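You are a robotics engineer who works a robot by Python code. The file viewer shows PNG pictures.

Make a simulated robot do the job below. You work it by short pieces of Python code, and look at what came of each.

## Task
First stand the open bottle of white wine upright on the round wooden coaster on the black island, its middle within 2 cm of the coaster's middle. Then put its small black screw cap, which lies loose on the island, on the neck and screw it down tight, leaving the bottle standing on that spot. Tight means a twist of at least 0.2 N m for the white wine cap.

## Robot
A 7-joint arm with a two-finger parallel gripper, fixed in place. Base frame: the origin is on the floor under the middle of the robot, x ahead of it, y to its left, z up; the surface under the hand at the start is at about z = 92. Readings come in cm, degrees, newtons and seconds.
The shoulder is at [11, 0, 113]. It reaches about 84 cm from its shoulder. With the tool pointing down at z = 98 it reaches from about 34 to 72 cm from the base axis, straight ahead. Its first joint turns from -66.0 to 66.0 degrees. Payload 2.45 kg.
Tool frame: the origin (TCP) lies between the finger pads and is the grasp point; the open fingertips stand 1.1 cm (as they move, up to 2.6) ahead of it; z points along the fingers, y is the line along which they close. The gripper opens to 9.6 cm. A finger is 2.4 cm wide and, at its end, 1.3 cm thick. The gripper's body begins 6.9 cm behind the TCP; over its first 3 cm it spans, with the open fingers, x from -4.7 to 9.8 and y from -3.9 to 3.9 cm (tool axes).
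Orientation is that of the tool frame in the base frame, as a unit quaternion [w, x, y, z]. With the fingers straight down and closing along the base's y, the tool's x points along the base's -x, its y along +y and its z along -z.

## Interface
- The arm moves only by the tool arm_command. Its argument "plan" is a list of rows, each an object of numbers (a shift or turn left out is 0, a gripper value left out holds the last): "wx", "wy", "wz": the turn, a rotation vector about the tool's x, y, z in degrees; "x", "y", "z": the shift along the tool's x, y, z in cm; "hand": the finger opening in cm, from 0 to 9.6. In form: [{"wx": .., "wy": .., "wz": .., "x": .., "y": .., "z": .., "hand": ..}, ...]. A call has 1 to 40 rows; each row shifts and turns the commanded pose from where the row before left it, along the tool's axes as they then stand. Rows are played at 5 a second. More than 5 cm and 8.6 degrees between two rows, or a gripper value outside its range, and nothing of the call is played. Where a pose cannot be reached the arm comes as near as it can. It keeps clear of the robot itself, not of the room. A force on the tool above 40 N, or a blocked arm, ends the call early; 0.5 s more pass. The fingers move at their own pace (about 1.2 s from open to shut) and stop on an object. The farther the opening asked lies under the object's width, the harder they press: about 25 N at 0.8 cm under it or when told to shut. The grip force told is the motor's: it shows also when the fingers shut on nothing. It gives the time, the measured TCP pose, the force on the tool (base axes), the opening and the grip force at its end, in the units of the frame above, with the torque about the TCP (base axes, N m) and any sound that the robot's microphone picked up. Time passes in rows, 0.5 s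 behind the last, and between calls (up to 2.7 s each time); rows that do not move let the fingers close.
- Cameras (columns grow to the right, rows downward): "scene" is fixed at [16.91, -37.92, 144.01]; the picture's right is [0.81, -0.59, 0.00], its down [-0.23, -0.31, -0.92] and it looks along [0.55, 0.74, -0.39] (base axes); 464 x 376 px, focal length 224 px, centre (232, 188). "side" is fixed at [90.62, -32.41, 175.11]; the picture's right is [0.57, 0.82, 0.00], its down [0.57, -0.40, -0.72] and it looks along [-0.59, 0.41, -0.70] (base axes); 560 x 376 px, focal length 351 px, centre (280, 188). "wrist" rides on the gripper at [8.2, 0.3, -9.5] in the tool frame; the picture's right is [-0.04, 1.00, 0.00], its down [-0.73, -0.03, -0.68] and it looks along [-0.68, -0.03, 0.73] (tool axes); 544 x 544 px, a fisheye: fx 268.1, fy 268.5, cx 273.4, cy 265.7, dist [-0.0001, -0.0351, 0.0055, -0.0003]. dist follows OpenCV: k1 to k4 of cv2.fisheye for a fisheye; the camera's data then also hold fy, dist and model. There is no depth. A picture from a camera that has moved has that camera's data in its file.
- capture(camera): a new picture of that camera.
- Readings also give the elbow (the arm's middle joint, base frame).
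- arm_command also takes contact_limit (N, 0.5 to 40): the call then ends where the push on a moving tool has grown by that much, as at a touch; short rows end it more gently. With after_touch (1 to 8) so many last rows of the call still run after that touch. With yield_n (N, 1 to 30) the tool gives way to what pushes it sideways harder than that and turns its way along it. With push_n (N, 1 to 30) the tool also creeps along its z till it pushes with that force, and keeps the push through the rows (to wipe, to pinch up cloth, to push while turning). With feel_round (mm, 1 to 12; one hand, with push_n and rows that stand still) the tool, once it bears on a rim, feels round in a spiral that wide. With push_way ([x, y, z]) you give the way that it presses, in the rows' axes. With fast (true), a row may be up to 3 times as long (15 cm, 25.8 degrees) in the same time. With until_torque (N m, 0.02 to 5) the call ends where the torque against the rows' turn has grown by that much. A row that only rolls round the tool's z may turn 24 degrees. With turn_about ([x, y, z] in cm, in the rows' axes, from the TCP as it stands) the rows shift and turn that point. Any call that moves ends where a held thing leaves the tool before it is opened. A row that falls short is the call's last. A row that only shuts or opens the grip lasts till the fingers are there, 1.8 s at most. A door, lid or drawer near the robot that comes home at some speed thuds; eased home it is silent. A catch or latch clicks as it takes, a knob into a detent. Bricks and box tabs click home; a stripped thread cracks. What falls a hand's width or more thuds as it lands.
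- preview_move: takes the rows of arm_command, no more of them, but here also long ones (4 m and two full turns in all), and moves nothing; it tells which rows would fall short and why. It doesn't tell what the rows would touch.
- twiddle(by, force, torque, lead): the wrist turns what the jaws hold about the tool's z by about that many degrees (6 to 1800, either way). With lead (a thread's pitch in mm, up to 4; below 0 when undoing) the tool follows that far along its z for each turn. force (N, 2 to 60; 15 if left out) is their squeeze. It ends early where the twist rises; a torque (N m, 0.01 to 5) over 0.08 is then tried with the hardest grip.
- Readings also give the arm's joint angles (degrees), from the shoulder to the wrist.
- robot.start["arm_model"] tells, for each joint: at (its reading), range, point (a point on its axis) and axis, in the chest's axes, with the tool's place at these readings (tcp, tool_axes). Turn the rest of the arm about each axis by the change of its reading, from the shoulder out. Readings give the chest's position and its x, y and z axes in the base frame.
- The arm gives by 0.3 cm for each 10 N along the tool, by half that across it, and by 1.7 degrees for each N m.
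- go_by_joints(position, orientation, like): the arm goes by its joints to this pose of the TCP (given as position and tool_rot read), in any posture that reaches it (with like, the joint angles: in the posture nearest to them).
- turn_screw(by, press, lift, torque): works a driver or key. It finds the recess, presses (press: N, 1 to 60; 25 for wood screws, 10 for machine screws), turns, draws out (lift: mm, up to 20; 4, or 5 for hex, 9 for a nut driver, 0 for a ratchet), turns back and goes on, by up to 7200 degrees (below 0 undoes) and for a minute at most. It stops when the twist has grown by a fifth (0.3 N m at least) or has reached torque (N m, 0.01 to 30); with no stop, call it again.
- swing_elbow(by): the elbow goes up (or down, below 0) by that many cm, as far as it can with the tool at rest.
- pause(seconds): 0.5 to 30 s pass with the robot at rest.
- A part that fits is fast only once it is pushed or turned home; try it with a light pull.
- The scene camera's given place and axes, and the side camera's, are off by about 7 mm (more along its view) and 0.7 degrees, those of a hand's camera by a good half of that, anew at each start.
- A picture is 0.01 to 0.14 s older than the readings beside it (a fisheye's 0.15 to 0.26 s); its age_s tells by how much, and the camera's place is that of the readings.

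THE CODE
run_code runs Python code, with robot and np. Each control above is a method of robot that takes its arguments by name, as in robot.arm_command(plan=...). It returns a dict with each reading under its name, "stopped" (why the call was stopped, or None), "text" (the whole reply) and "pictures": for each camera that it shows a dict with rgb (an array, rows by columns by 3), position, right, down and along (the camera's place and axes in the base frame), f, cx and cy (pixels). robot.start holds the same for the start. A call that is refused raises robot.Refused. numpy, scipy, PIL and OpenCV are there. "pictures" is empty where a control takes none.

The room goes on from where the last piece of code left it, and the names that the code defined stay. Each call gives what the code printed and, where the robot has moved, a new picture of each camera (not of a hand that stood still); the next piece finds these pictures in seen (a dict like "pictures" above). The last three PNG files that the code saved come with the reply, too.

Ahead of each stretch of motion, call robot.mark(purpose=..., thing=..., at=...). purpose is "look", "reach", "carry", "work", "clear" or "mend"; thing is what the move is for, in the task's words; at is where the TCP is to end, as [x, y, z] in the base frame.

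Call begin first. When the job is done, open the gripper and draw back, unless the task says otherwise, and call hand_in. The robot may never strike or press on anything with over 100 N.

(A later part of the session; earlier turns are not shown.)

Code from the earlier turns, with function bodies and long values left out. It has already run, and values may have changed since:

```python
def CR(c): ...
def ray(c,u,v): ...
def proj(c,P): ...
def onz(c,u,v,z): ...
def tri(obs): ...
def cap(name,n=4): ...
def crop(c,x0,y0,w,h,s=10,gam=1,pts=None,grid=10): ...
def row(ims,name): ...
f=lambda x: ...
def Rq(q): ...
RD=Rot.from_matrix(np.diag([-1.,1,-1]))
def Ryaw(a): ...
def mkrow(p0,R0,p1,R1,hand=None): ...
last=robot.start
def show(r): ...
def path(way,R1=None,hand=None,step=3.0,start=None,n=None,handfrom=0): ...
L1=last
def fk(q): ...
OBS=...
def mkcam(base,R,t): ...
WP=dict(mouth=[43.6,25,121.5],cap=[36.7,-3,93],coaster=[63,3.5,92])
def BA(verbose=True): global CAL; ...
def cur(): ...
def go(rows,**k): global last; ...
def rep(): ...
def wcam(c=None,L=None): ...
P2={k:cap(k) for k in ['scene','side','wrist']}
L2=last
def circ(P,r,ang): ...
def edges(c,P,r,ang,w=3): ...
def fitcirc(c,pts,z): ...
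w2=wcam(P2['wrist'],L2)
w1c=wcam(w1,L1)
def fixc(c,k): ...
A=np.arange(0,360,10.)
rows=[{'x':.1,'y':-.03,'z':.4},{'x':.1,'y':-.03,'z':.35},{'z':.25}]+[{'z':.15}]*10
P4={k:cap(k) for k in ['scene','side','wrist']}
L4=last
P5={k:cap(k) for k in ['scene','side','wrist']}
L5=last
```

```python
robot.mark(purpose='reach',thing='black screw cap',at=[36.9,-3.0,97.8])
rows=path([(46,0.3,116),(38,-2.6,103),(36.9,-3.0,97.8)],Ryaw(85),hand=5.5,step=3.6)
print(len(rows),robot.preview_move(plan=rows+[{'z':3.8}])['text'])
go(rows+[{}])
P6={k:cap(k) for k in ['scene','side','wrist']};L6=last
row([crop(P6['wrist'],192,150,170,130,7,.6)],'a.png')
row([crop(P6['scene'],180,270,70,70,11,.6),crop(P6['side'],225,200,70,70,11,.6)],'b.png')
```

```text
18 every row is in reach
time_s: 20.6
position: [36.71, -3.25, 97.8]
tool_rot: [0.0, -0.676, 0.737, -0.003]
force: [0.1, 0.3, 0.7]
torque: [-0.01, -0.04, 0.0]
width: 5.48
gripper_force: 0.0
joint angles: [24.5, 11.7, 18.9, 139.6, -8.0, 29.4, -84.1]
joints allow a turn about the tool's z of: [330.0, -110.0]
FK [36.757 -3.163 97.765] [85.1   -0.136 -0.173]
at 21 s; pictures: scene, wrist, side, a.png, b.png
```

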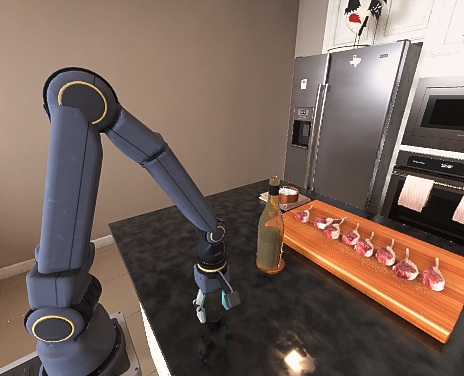

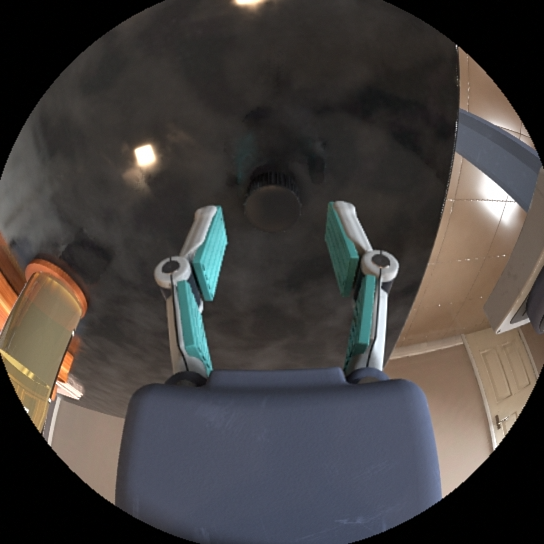

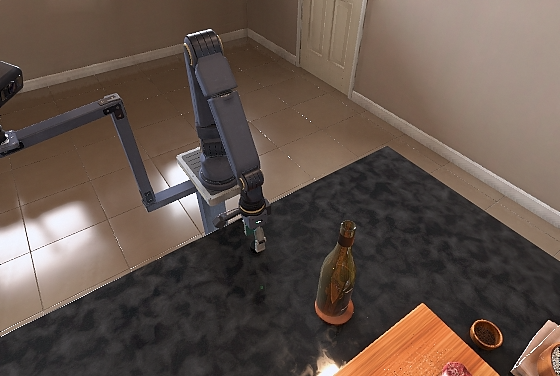

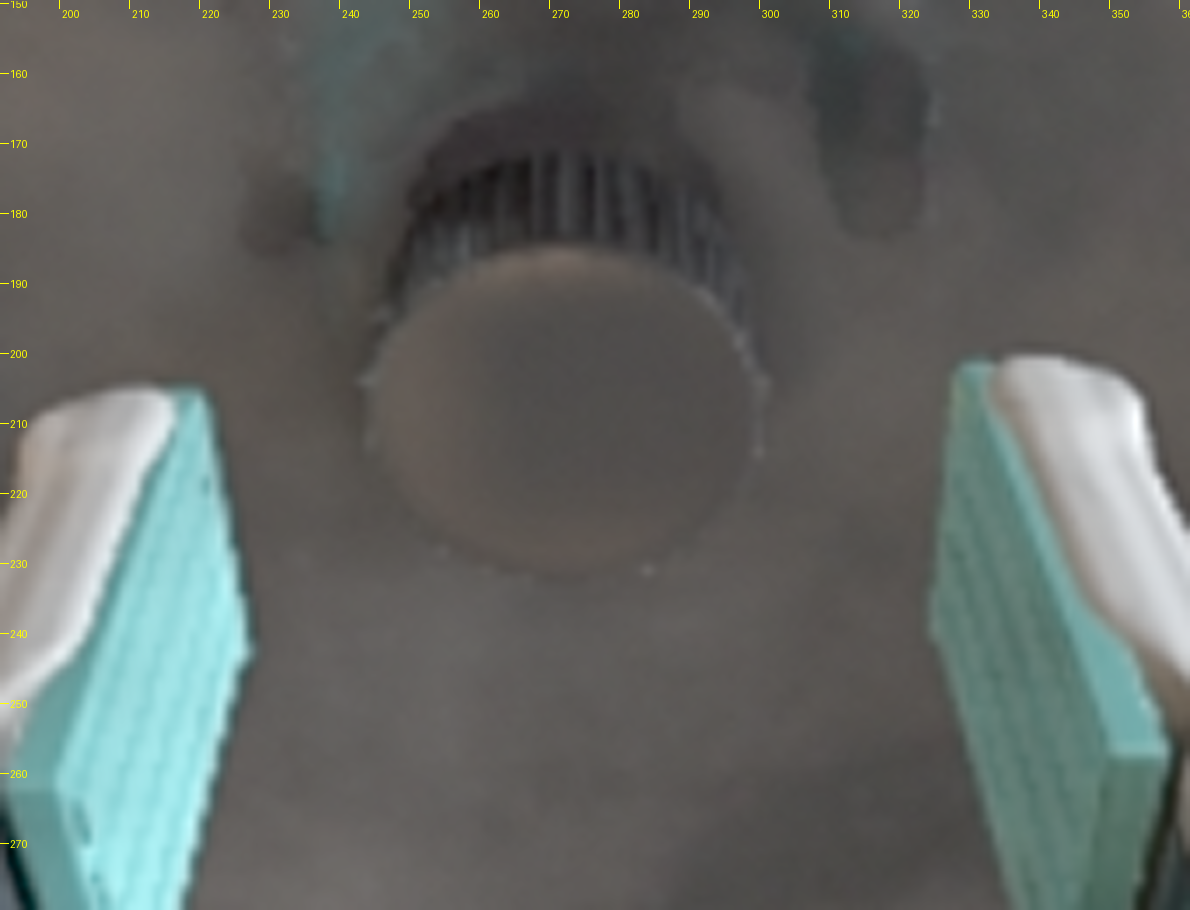

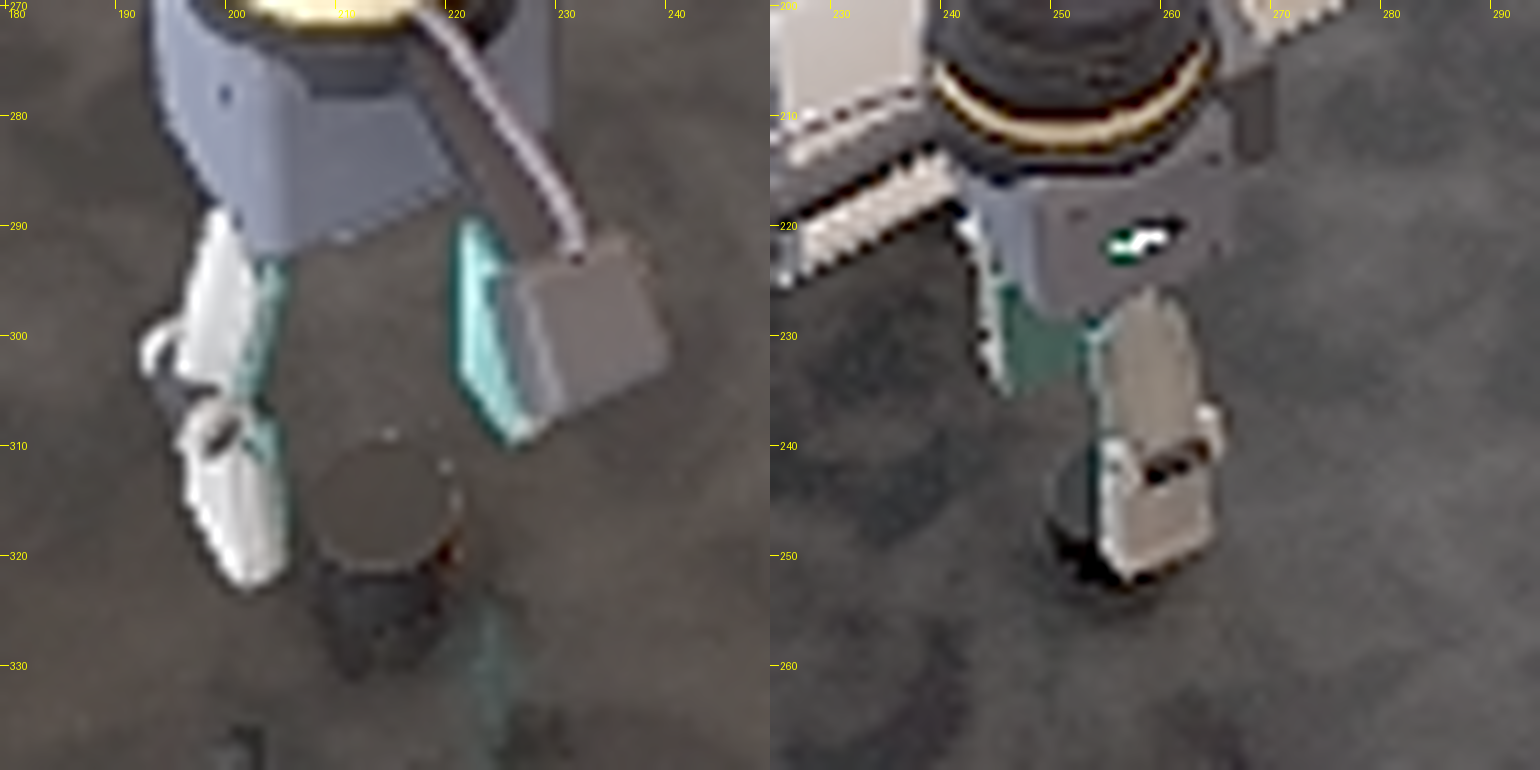

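```python
w4=wcam(P4['wrist'],L4);w5=wcam(P5['wrist'],L5);w6=wcam(P6['wrist'],L6)
def cen(c,pts,z):
    x=fitcirc(c,np.array(pts),z);return x,proj(c,np.r_[x[0][:2],z])
cap6=[(243.4,208),(301.3,207),(272,184.3),(272,231.8),(254.5,227.5),(284,230.5),(293,191.5),(252.5,190.3),(298.5,220)]
m1=[(255.6,211),(303.2,211),(280,191.9),(280,231.8),(263,226.2),(297,225.5)]
m2=[(241.8,282),(311.5,281),(277,256.4),(276,305),(251,298.5),(302,298.3)]
m4=[(241.3,281),(310.5,280),(276,255.2),(276,304.2)]
m5=[(253.3,315.8),(303,315.5),(278.5,301),(278.3,330.8)]
R_={}
for n,c,p,z in (('cap6',w6,cap6,93.36),('m1',w1c,m1,121.8),('m2',w2,m2,121.8),('m4',w4,m4,122.85),('m5',w5,m5,122.85)):
    R_[n]=cen(c,p,z);print(n,R_[n])
poses=[fk(L['joint angles']) for L in (robot.start,L1,L2,L4,L5,L6)];widths=[9.58,6.98,3.0,3.0,6.48,5.48]
OBS=[o for o in OBS if o[1]<2 and not(o[0]=='wrist' and o[1]==1 and o[2]=='mouth')]
OBS+=[('wrist',1,'mouth',*R_['m1'][1]),('wrist',2,'mouth',*R_['m2'][1]),('wrist',3,'mouth2',*R_['m4'][1]),('wrist',4,'mouth2',*R_['m5'][1]),('wrist',5,'cap',*R_['cap6'][1]),
('wrist',2,'cap',84.6,114.3),('wrist',2,'coaster',161.3,242),('side',4,'mouth2',347.8,225.5),('scene',3,'mouth2',273.3,177.2),
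('wrist',2,'jt+-',201.5,261.2),('wrist',2,'jt++',348.3,256.7),('wrist',2,'tip+-',245.3,200.8),('wrist',2,'tip++',302.7,199),
('wrist',3,'jt+-',201.5,261),('wrist',3,'jt++',348.3,256.5),('scene',3,'jt+-',278.3,180.7),('scene',3,'jt++',263.6,175.5),('side',3,'jt--',341.4,236),
('wrist',4,'tip+-',209.7,207.3),('wrist',4,'tip--',217.3,244.7),('wrist',4,'tip++',338,202.7),('wrist',4,'tip-+',334,240.3),('scene',4,'jt+-',271,178.3),('scene',4,'jt++',247.3,169.8),('side',4,'jt--',318.7,215.7),('side',4,'tip++',338,208),('side',4,'tip-+',345.3,214),
('wrist',5,'tip+-',221,204.8),('wrist',5,'tip--',227.8,242.5),('wrist',5,'tip++',327.8,201.3),('wrist',5,'tip-+',324.2,239.3),('scene',5,'jt++',199.5,308.7)]
WP['mouth2']=[62.4,3.7,122.85]
BA()
```

```text
cap6 ((array([36.948, -2.772,  1.726]), np.float64(0.035974421638623306)), array([272.369, 209.511]))
m1 ((array([43.912, 24.996,  1.427]), np.float64(0.012354928548332823)), array([279.575, 212.745]))
m2 ((array([43.952, 24.99 ,  1.434]), np.float64(0.02200700184332872)), array([276.72 , 283.304]))
m4 ((array([62.407,  3.718,  1.428]), np.float64(0.011833981645031121)), array([275.93 , 282.032]))
m5 ((array([62.362,  3.583,  1.459]), np.float64(0.00042082629830012154)), array([278.17 , 317.003]))
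wrist 0 tip+- [ 0.839 -0.205]
wrist 0 tip-- [-0.015  1.164]
side 0 mouth [ 0.959 -0.218]
side 4 tip++ [-0.088 -0.756]
wrist 5 tip+- [-0.742  0.47 ]
wrist 5 tip-- [-1.016 -0.499]
30.369671239052003 {'scene': array([-0.196,  0.374,  0.284,  0.491,  0.449,  0.314]), 'side': array([-0.298,  0.026,  0.057, -0.151,  0.361, -0.369]), 'wrist': array([-0.424, -0.124,  0.023,  0.118,  0.17 ,  0.09 ]), 'g': array([ 1.187,  1.242,  1.295,  4.662, -0.007]), 'zt': array([1.106, 2.063, 2.669, 2.678, 2.19 , 2.354]), 'dp': array([[ 0.04 ,  0.035,  0.017, -0.056, -0.034,  0.018],
       [-0.026, -0.027,  0.023,  0.084,  0.045,  0.02 ],
       [-0.01 , -0.012, -0.023, -0.078, -0.016,  0.004],
       [-0.014, -0.048, -0.013, -0.006,  0.001, -0.005],
       [ 0.021,  0.057, -0.001,  0.011, -0.015, -0.025],
       [-0.005, -0.007, -0.007,  0.007,  0.009,  0.007]]), 'pts': {'mouth': array([ 43.937,  24.965, 121.755]), 'cap': array([36.934, -2.849, 93.485]), 'coaster': array([63.368,  3.727, 92.211]), 'mouth2': array([ 62.383,   3.658, 122.817])}} 
sig {'mouth': array([0.072, 0.046, 0.124]), 'cap': array([0.059, 0.069, 0.15 ]), 'coaster': array([0.118, 0.11 , 0.194]), 'mouth2': array([0.087, 0.047, 0.122])} [0.049 0.027 0.102 0.15  0.115 0.061]
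at 21 s; pictures: none, as the robot has not moved
```

```python
w6=wcam(P6['wrist'],L6)
x=fitcirc(w6,np.array(cap6),93.49);print(x)
cx_,cy_,r_=x[0]
for z in np.arange(89.6,93.6,.2): print(round(z,2),proj(w6,circ([cx_,cy_,z],r_,np.array([265.])))[0])
p,R=cur();print(R.inv().apply(np.array([cx_,cy_,93.49])-p))
c=cap('wrist',10);a=c['rgb'][140:250,215:335];a=np.clip((a-10)*4,0,255).astype(np.uint8)
c['rgb']=np.clip((c['rgb']-10)*4,0,255)
crop(c,215,120,120,130,8).save('a.png')
w2=wcam(P2['wrist'],L2)
for z in (116.9,117,117.1,119.9,120,120.1,120.2): print(z,proj(w2,circ([43.94,24.97,z],1.5,np.array([180.])))[0])
```

```text
(array([36.935, -2.833,  1.697]), np.float64(0.035689876408839215))
89.6 [271.492 160.241]
89.8 [271.478 161.221]
90.0 [271.465 162.221]
90.2 [271.452 163.242]
90.4 [271.438 164.285]
90.6 [271.424 165.349]
90.8 [271.409 166.436]
91.0 [271.395 167.546]
91.2 [271.38  168.681]
91.4 [271.365 169.84 ]
91.6 [271.349 171.025]
91.8 [271.333 172.236]
92.0 [271.317 173.474]
92.2 [271.301 174.741]
92.4 [271.284 176.036]
92.6 [271.267 177.362]
92.8 [271.25  178.718]
93.0 [271.232 180.106]
93.2 [271.214 181.527]
93.4 [271.196 182.982]
[-0.356 -0.138  4.275]
116.9 [273.858 192.89 ]
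117 [273.875 193.781]
117.1 [273.892 194.683]
119.9 [274.474 225.632]
120 [274.499 226.981]
120.1 [274.524 228.35 ]
120.2 [274.55  229.739]
at 21 s; pictures: a.png
```

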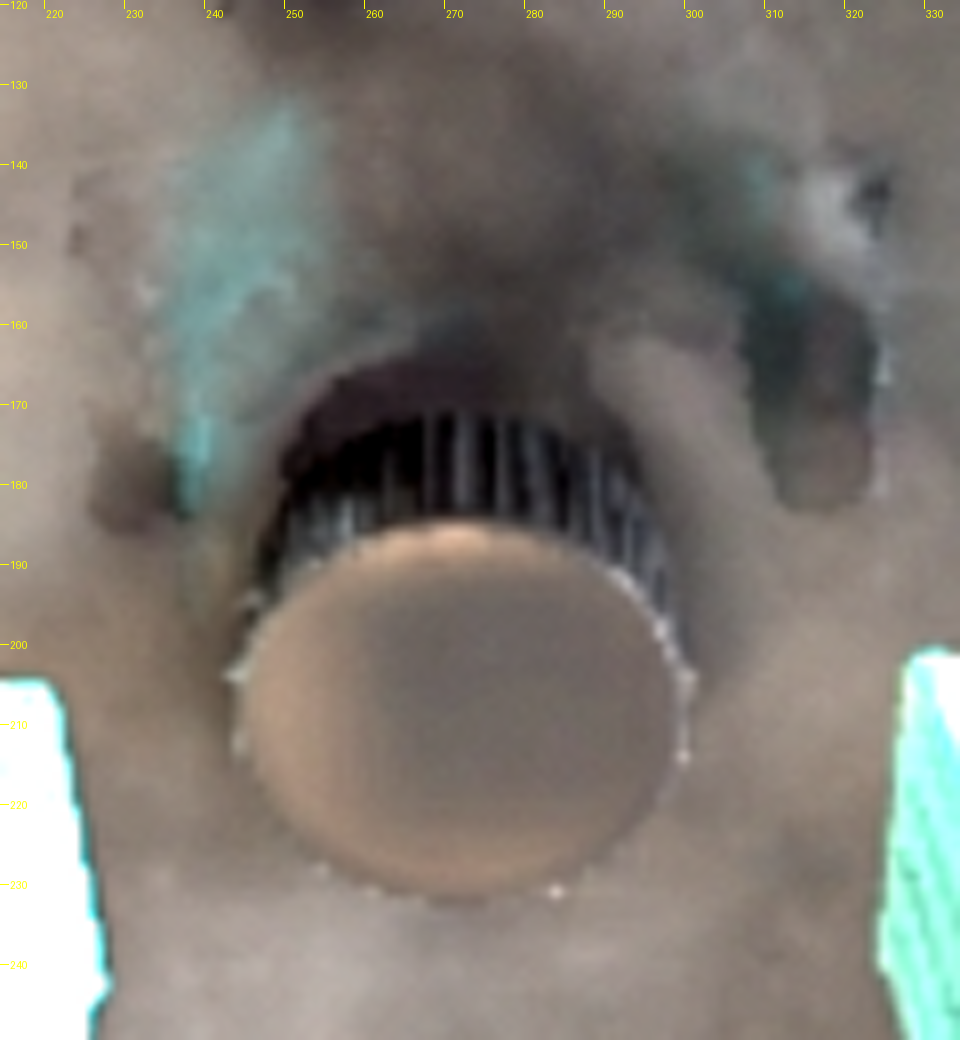

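```python
robot.mark(purpose='reach',thing='black screw cap',at=[36.94,-2.84,94.35])
go(path([(36.93,-2.85,94.35)],None,hand=4.6,step=1.5)+[{}])
P7={k:cap(k,6) for k in ['scene','side','wrist']};L7=last
w7=wcam(P7['wrist'],L7)
p,R=cur()
pts=np.vstack([proj(w7,circ([36.935,-2.833,z],1.7,A)) for z in (93.49,91.55)])
c=dict(w7);c['rgb']=np.clip((c['rgb']-10)*3,0,255)
crop(c,205,150,140,140,8,1,pts).save('a.png')
```

```text
time_s: 21.9
position: [36.89, -3.03, 94.62]
tool_rot: [0.0, -0.676, 0.737, -0.003]
force: [0.7, 0.4, 0.6]
torque: [-0.02, -0.02, 0.02]
width: 4.55
gripper_force: 0.0
joint angles: [20.6, 18.4, 15.6, 140.7, -13.7, 21.8, -78.2]
joints allow a turn about the tool's z of: [330.0, -130.0]
FK [36.911 -2.937 94.444] [85.162 -0.278 -0.212]
at 22 s; pictures: scene, wrist, side, a.png
```

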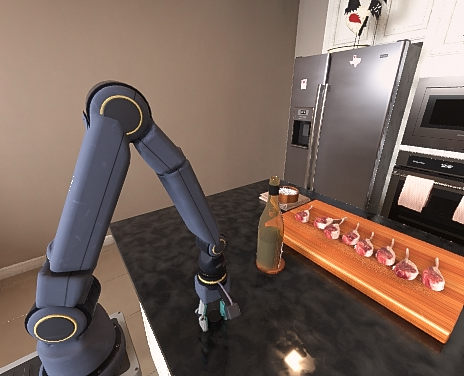

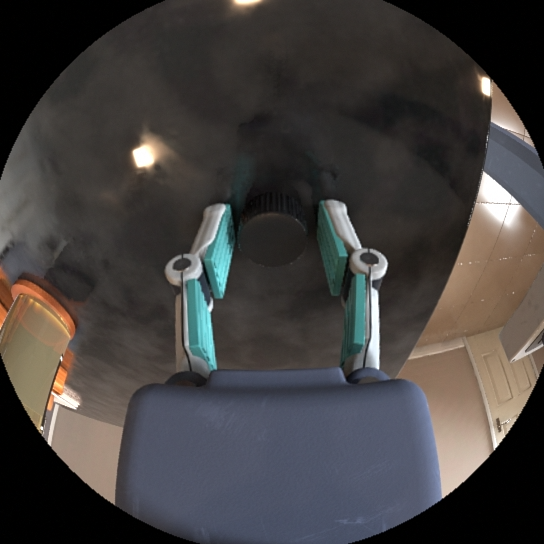

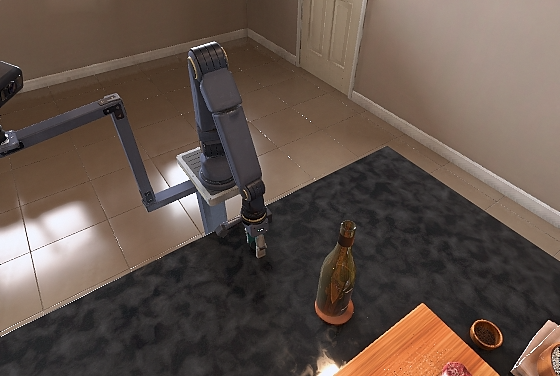

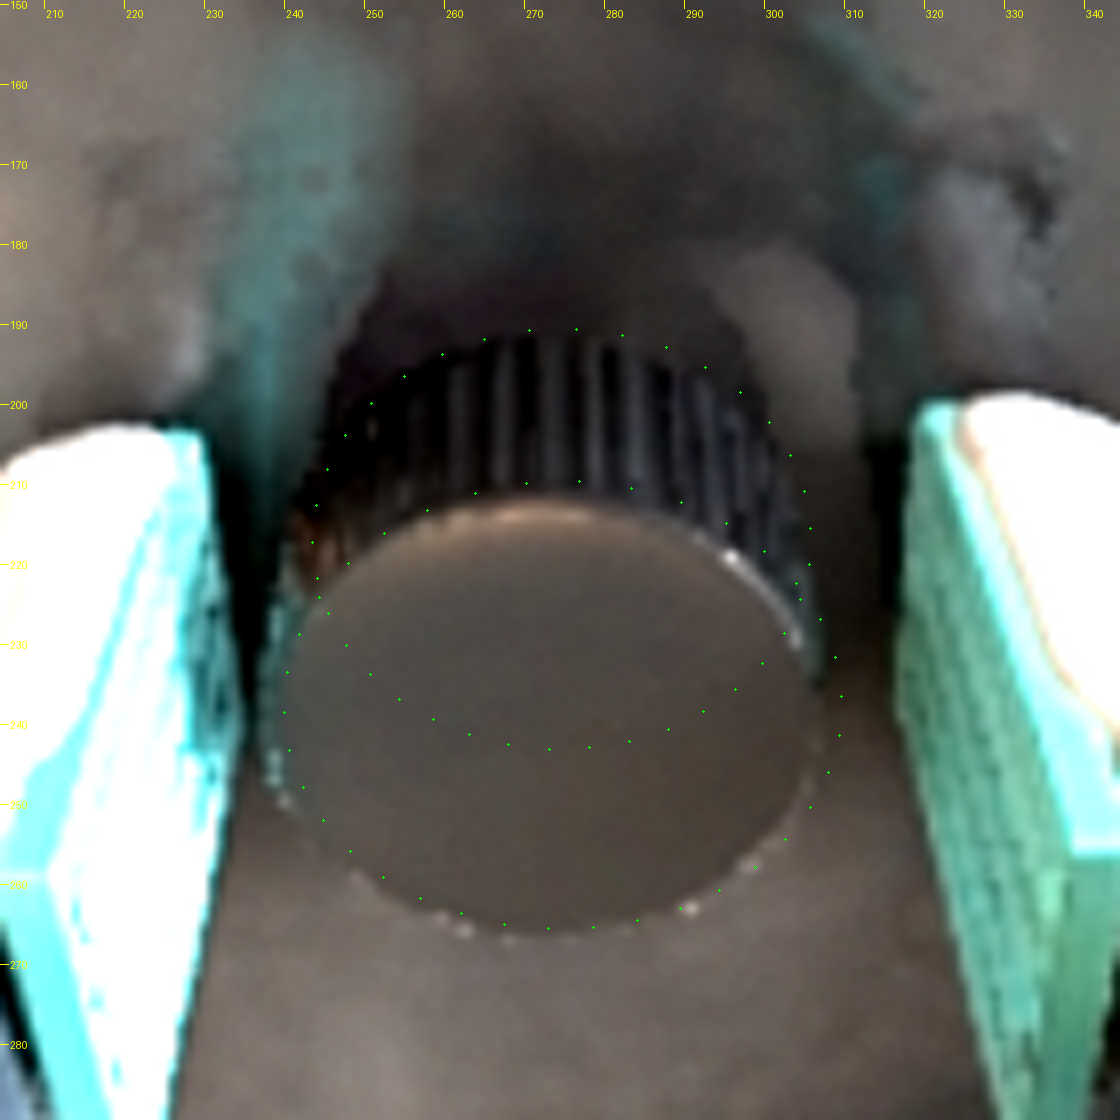

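```python
cap7=[(237.6,240),(307.3,238),(272,211),(272,266.8),(262.6,265.7),(290.9,263),(298.3,257.7),(249,259.5),(240,249.5),(296.2,218.4)]
x=fitcirc(w7,np.array(cap7),93.49);print(x)
d=R.inv().apply(np.r_[x[0][:2],93.49]-p);print(d)
robot.mark(purpose='reach',thing='black screw cap',at=[x[0][0],x[0][1],94.3])
go([{'x':float(d[0]),'y':float(d[1]),'z':.13,'hand':4.1},{'hand':0},{},{}])
P8={k:cap(k,6) for k in ['scene','side','wrist']};L8=last
w8=wcam(P8['wrist'],L8)
p,R=cur()
pts=np.vstack([proj(w8,circ([p[0],p[1],z],1.7,A)) for z in (93.49,91.55)])
c=dict(w8);c['rgb']=np.clip((c['rgb']-10)*3,0,255)
crop(c,205,150,140,140,8,1,pts).save('a.png')
```

```text
(array([37.062, -2.77 ,  1.711]), np.float64(0.006711109050017373))
[-0.182 -0.131  0.954]
time_s: 23.8
position: [37.15, -2.9, 94.62]
tool_rot: [0.0, -0.677, 0.736, 0.0]
force: [-1.2, -1.3, 6.4]
mean force: [-0.3, -0.28, 6.54]
torque: [0.04, 0.05, 0.02]
width: 3.32
gripper_force: 24.8
joint angles: [20.6, 18.6, 15.9, 140.1, -13.4, 22.6, -78.3]
joints allow a turn about the tool's z of: [330.0, -140.0]
FK [37.072 -2.812 94.508] [85.216  0.088 -0.095]
at 24 s; pictures: scene, wrist, side, a.png
```

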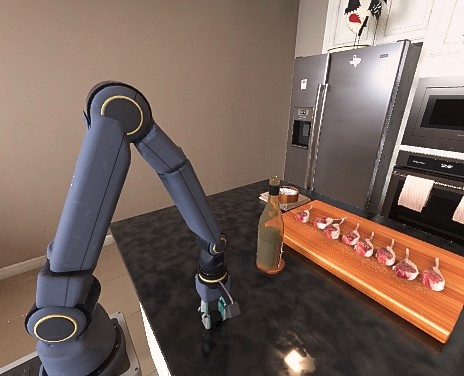

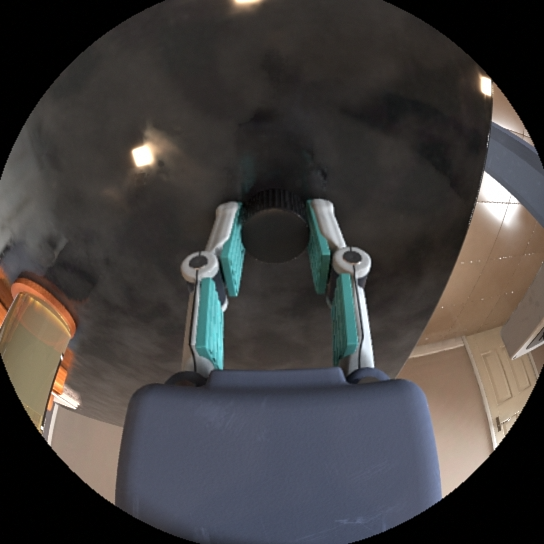

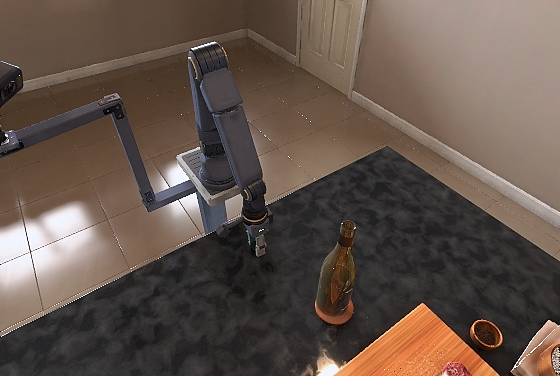

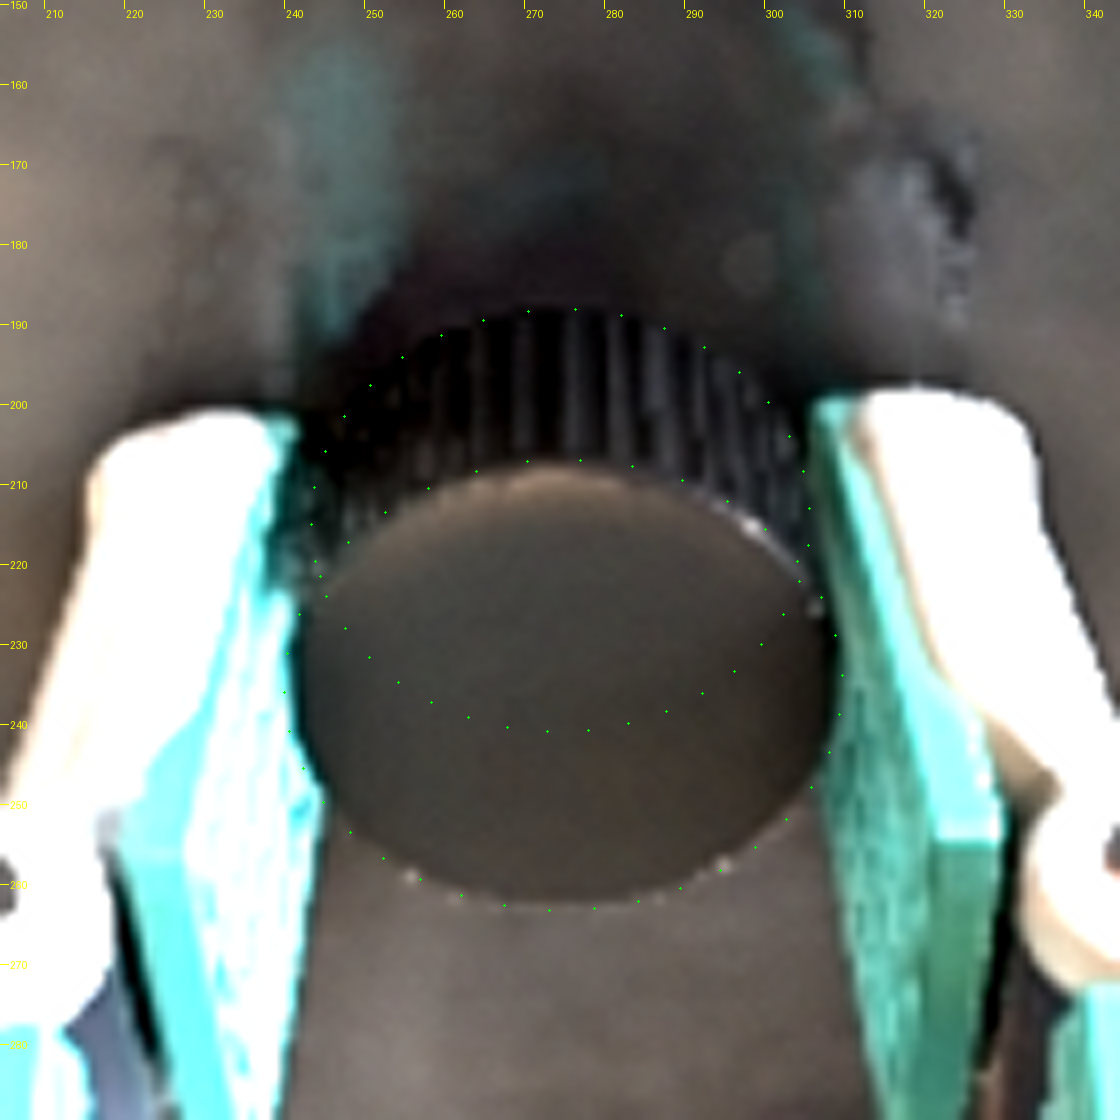

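```python
robot.mark(purpose='carry',thing='black screw cap',at=[58.3,3.2,126.5])
rows=path([(37.2,-2.8,99),(41.5,-1.5,115),(49.5,1,124.5),(58.3,3.2,126.7)],Ryaw(170),step=3.8)
print(len(rows),robot.preview_move(plan=rows)['text'])
go(rows+[{},{}])
P9={k:cap(k,6) for k in ['scene','side','wrist']};L9=last
w9=wcam(P9['wrist'],L9)
pts=np.vstack([proj(w9,circ([62.38,3.66,z],r,A)) for z,r in ((122.82,1.43),)])
crop(w9,205,120,140,160,7,.7,pts).save('a.png')
row([crop(P9['scene'],235,135,60,70,13,.7),crop(P9['side'],300,175,70,80,11,.6)],'b.png')
```

```text
18 every row is in reach
time_s: 27.9
position: [58.39, 3.28, 126.68]
tool_rot: [0.002, 0.996, -0.088, 0.001]
force: [-1.1, -0.3, 0.4]
mean force: [0.31, -0.14, -0.23]
torque: [-0.01, 0.02, -0.02]
width: 3.32
gripper_force: 25.3
joint angles: [11.6, 33.8, 34.8, 46.3, -19.3, 104.1, -156.4]
joints allow a turn about the tool's z of: [350.0, -20.0]
FK [ 58.387   3.248 126.588] [169.929  -0.058  -0.182]
at 28 s; pictures: scene, wrist, side, a.png, b.png
```

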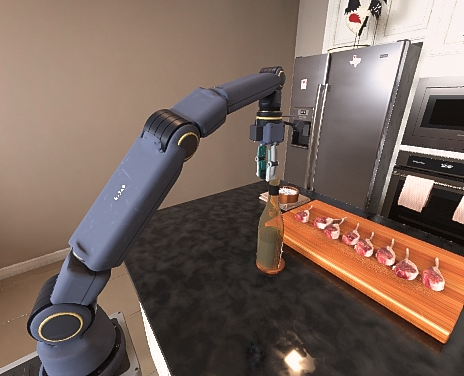

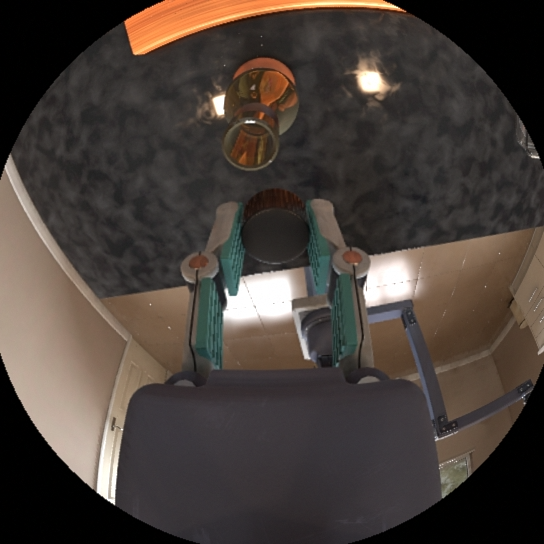

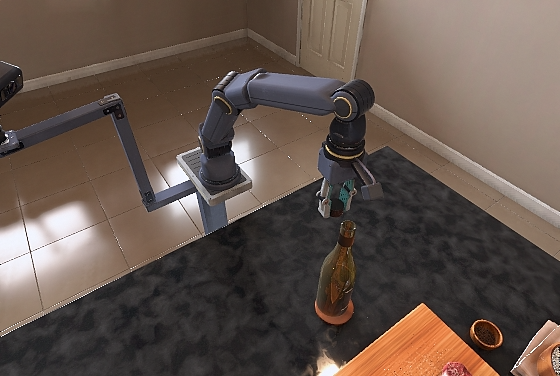

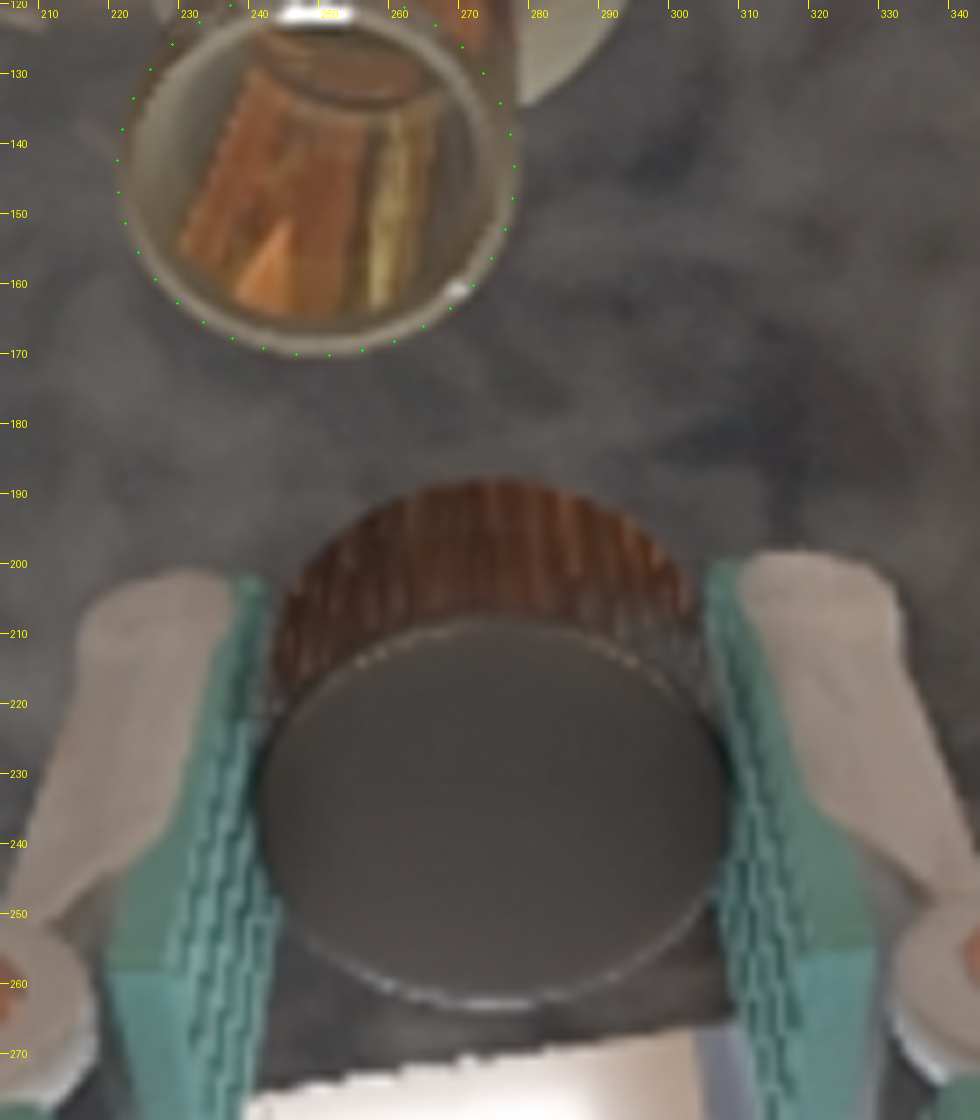

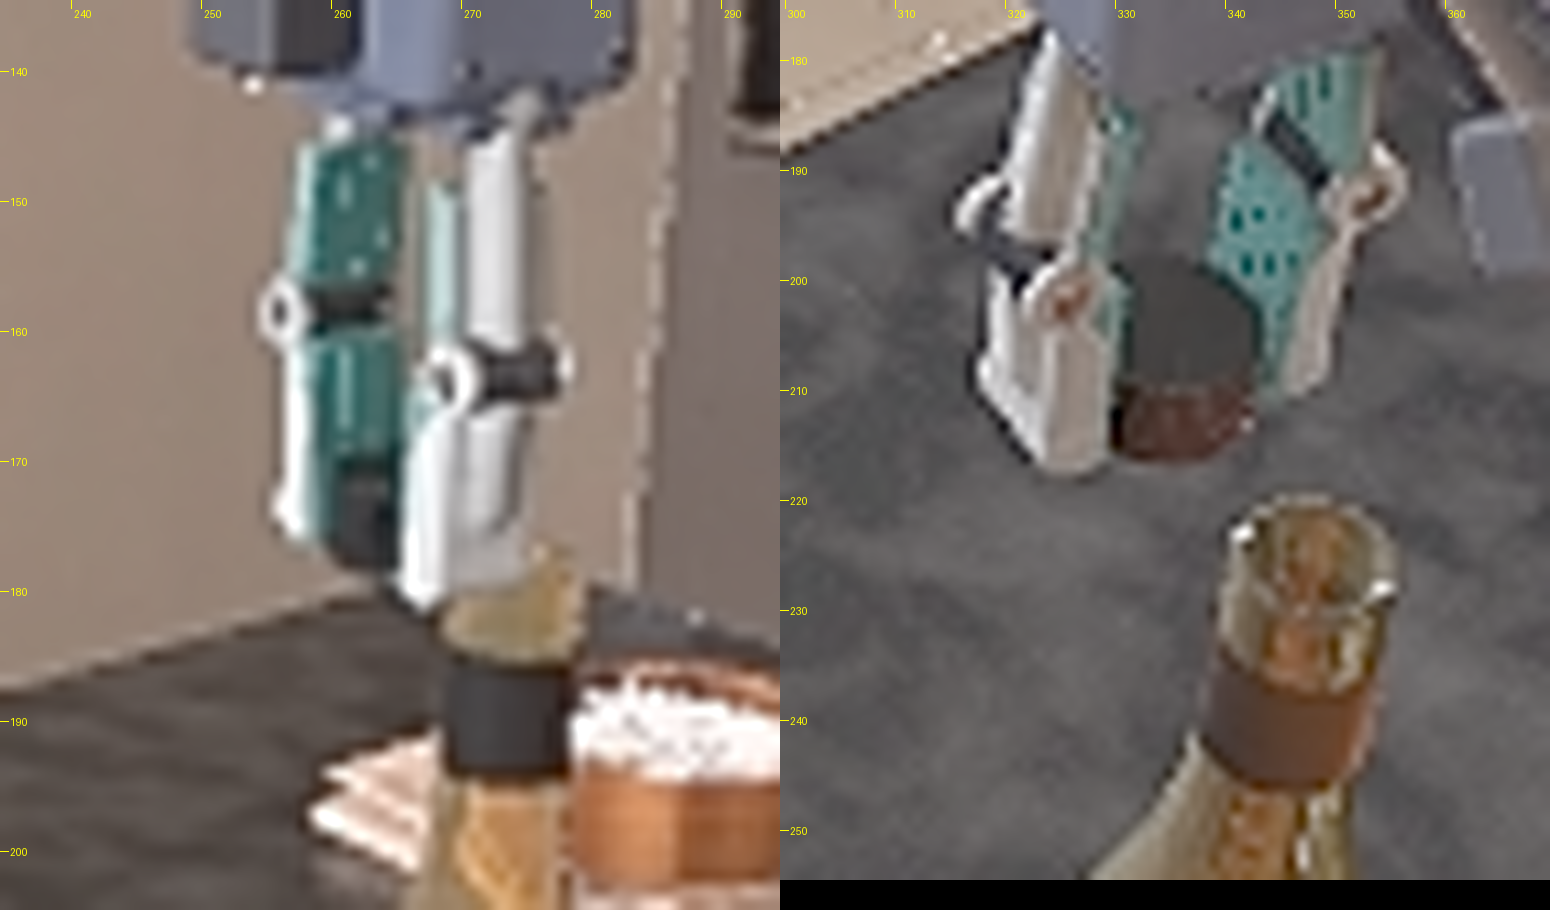

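```python
m9=[(221.3,145),(278.7,144),(249.5,170.3),(250,119.8),(230,163),(269.5,163.2)]
R_['m9']=cen(w9,m9,122.82);print(R_['m9'])
poses=[fk(L['joint angles']) for L in (robot.start,L1,L2,L4,L5,L6,L9)];widths=[9.58,6.98,3.0,3.0,6.48,5.48,3.32]
OBS=[o for o in OBS if o[1]<6]
OBS+=[('wrist',6,'mouth2',*R_['m9'][1]),('scene',6,'jt--',256.1,158.5),('scene',6,'jt-+',268.9,163.7),('side',6,'jt++',325.8,201.7),('side',6,'jt+-',353,192.3),
('wrist',6,'tip+-',242.1,201.2),('wrist',6,'tip++',305.7,199.2)]
BA()
p,R=cur();p=p+CAL['d']['dp'][6,:3]
w9=wcam(P9['wrist'],L9)
top9=[(240,236),(309.5,235),(275,207.5),(274,263.8),(259.8,260.8),(252,257),(299.6,255.3),(294.5,213.6),(256,213.6)]
ims=[];ims2=[]
for zt in (.72,1.02):
    x=fitcirc(w9,np.array(top9),cur()[0][2]-zt);d=R.inv().apply(np.r_[x[0][:2],cur()[0][2]-zt]-cur()[0]);print(zt,x,d)
    for h in(1.8,1.9,2.0):print(h,proj(w9,cur()[0]+R.apply(d+[x[0][2],0,h])))
    X=np.vstack([circ(p+R.apply(d+[0,0,h]),x[0][2],A) for h in(0,1.93)])
    c=fixc(P9['scene'],'scene');ims.append(crop(c,248,155,35,35,22,.7,proj(c,X)))
    c=fixc(P9['side'],'side');ims2.append(crop(c,318,188,35,35,22,.7,proj(c,X)))
row(ims,'a.png');row(ims2,'b.png')
```

```text
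((array([62.335,  3.663,  1.409]), np.float64(0.02983357917178716)), array([249.628, 145.546]))
wrist 0 tip+- [ 0.861 -0.201]
wrist 0 tip-- [-0.005  1.152]
side 0 mouth [ 0.985 -0.199]
side 4 tip++ [-0.074 -0.762]
wrist 5 tip-- [-0.958 -0.494]
31.601175274304076 {'scene': array([-0.182,  0.381,  0.276,  0.495,  0.44 ,  0.31 ]), 'side': array([-0.279,  0.025,  0.015, -0.121,  0.352, -0.362]), 'wrist': array([-0.437, -0.124,  0.033,  0.133,  0.168,  0.087]), 'g': array([ 1.184,  1.232,  1.294,  4.649, -0.014]), 'zt': array([1.104, 2.059, 2.666, 2.675, 2.185, 2.349, 2.635]), 'dp': array([[ 0.041,  0.04 ,  0.018, -0.059, -0.037,  0.017],
       [-0.028, -0.026,  0.024,  0.089,  0.045,  0.019],
       [-0.011, -0.013, -0.022, -0.073, -0.015,  0.006],
       [-0.019, -0.049, -0.017, -0.006,  0.001, -0.005],
       [ 0.022,  0.056,  0.   ,  0.011, -0.015, -0.024],
       [-0.005, -0.005, -0.006,  0.006,  0.009,  0.006],
       [ 0.004, -0.004, -0.   ,  0.003,  0.008, -0.004]]), 'pts': {'mouth': array([ 43.939,  24.964, 121.752]), 'cap': array([36.934, -2.847, 93.492]), 'coaster': array([63.355,  3.729, 92.219]), 'mouth2': array([ 62.344,   3.657, 122.843])}} 
sig {'mouth': array([0.071, 0.045, 0.123]), 'cap': array([0.058, 0.069, 0.149]), 'coaster': array([0.116, 0.109, 0.192]), 'mouth2': array([0.05 , 0.039, 0.109])} [0.046 0.027 0.101 0.149 0.115 0.061]
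0.72 (array([58.554,  3.217,  1.634]), np.float64(0.02004871329660156)) [ 0.168 -0.     0.72 ]
1.8 [273.42  190.045]
1.9 [273.411 189.159]
2.0 [273.402 188.285]
1.02 (array([58.335,  3.26 ,  1.683]), np.float64(0.02063912599962545)) [-0.055 -0.005  1.02 ]
1.8 [273.425 190.506]
1.9 [273.416 189.639]
2.0 [273.407 188.783]
at 28 s; pictures: a.png, b.png
```

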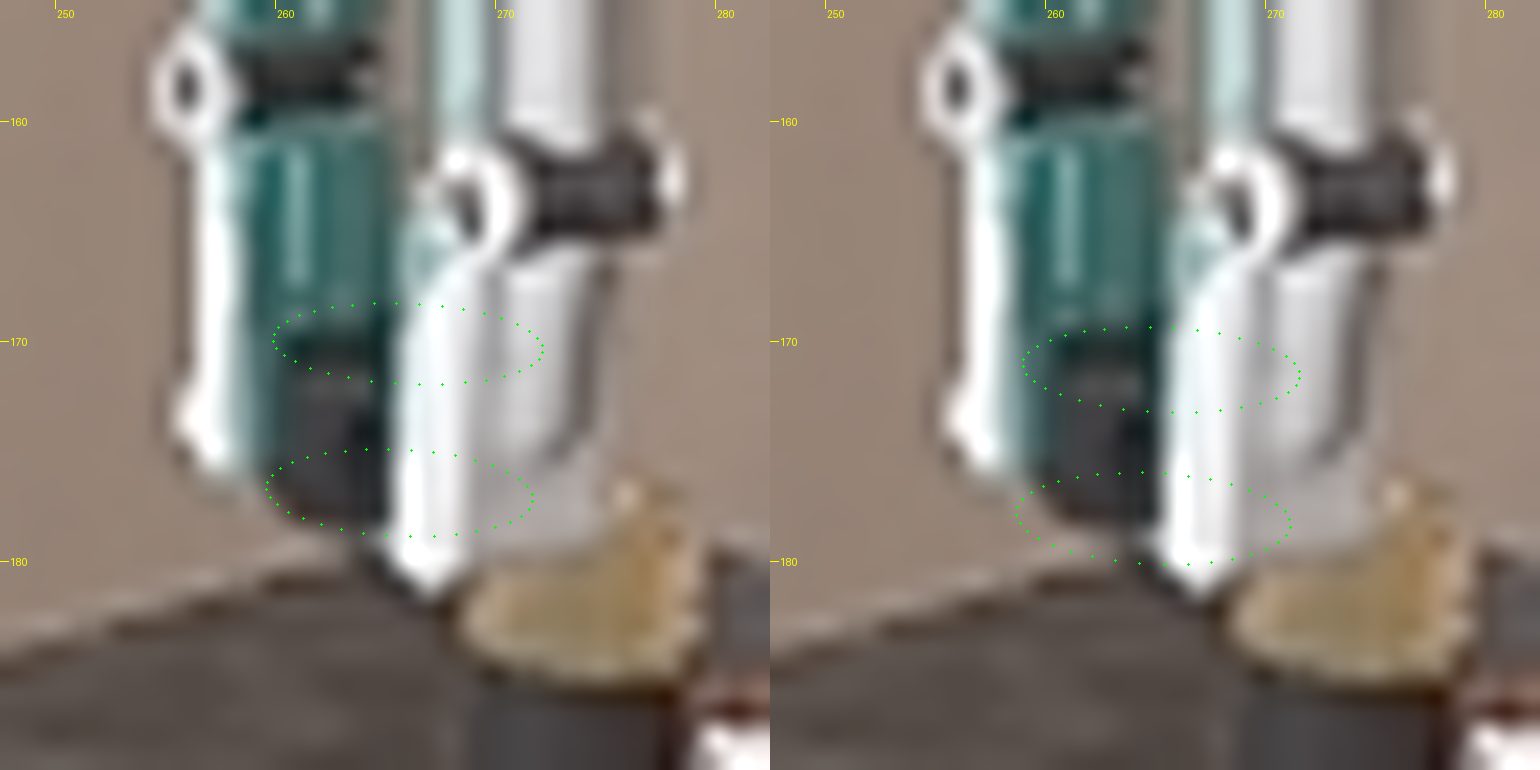

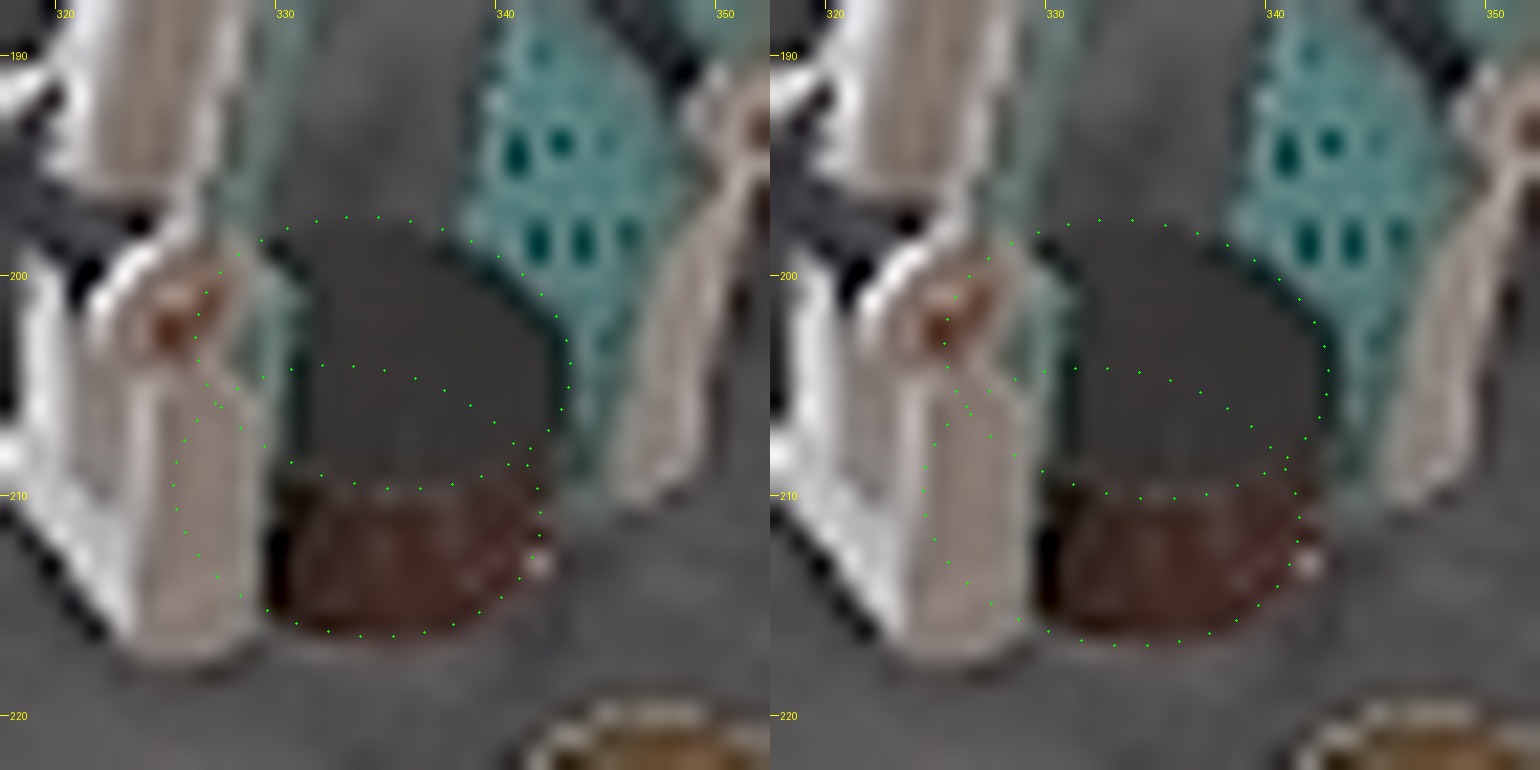

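```python
CO=np.array([0.19,0,2.65]);MO=np.array([62.34,3.66,122.85])
tgt=MO-Ryaw(170).apply(CO)+[0,0,.5]
robot.mark(purpose='carry',thing='black screw cap',at=list(map(float,tgt)))
rows=path([tgt],Ryaw(170),step=1.5)
print(robot.preview_move(plan=rows)['text'])
go(rows+[{},{}])
p,R=cur();print('cap',p+R.apply(CO))
P10={k:cap(k,6) for k in ['scene','side','wrist']};L10=last
w10=wcam(P10['wrist'],L10)
A2=np.arange(-100,85,8.)
pts=np.vstack([proj(w10,circ([62.34,3.66,z],r,A2)) for z,r in ((122.85,1.43),(121.15,1.5),(118,1.5))])
crop(w10,205,130,140,140,7,.7,pts).save('a.png')
row([crop(P10['scene'],245,145,60,60,13,.7),crop(P10['side'],315,185,70,70,11,.6)],'b.png')
```

```text
every row is in reach
time_s: 29.2
position: [62.07, 3.69, 125.99]
tool_rot: [0.002, 0.996, -0.088, 0.001]
force: [-0.6, 0.2, -1.1]
mean force: [0.33, -0.22, -0.11]
torque: [-0.01, -0.04, 0.04]
width: 3.32
gripper_force: 24.8
joint angles: [2.9, 46.2, 32.0, 23.3, -24.8, 113.1, -159.7]
joints allow a turn about the tool's z of: [340.0, -10.0]
FK [ 62.107   3.718 125.912] [169.894  -0.111  -0.185]
cap [ 62.299   3.676 123.263]
at 29 s; pictures: scene, wrist, side, a.png, b.png
```

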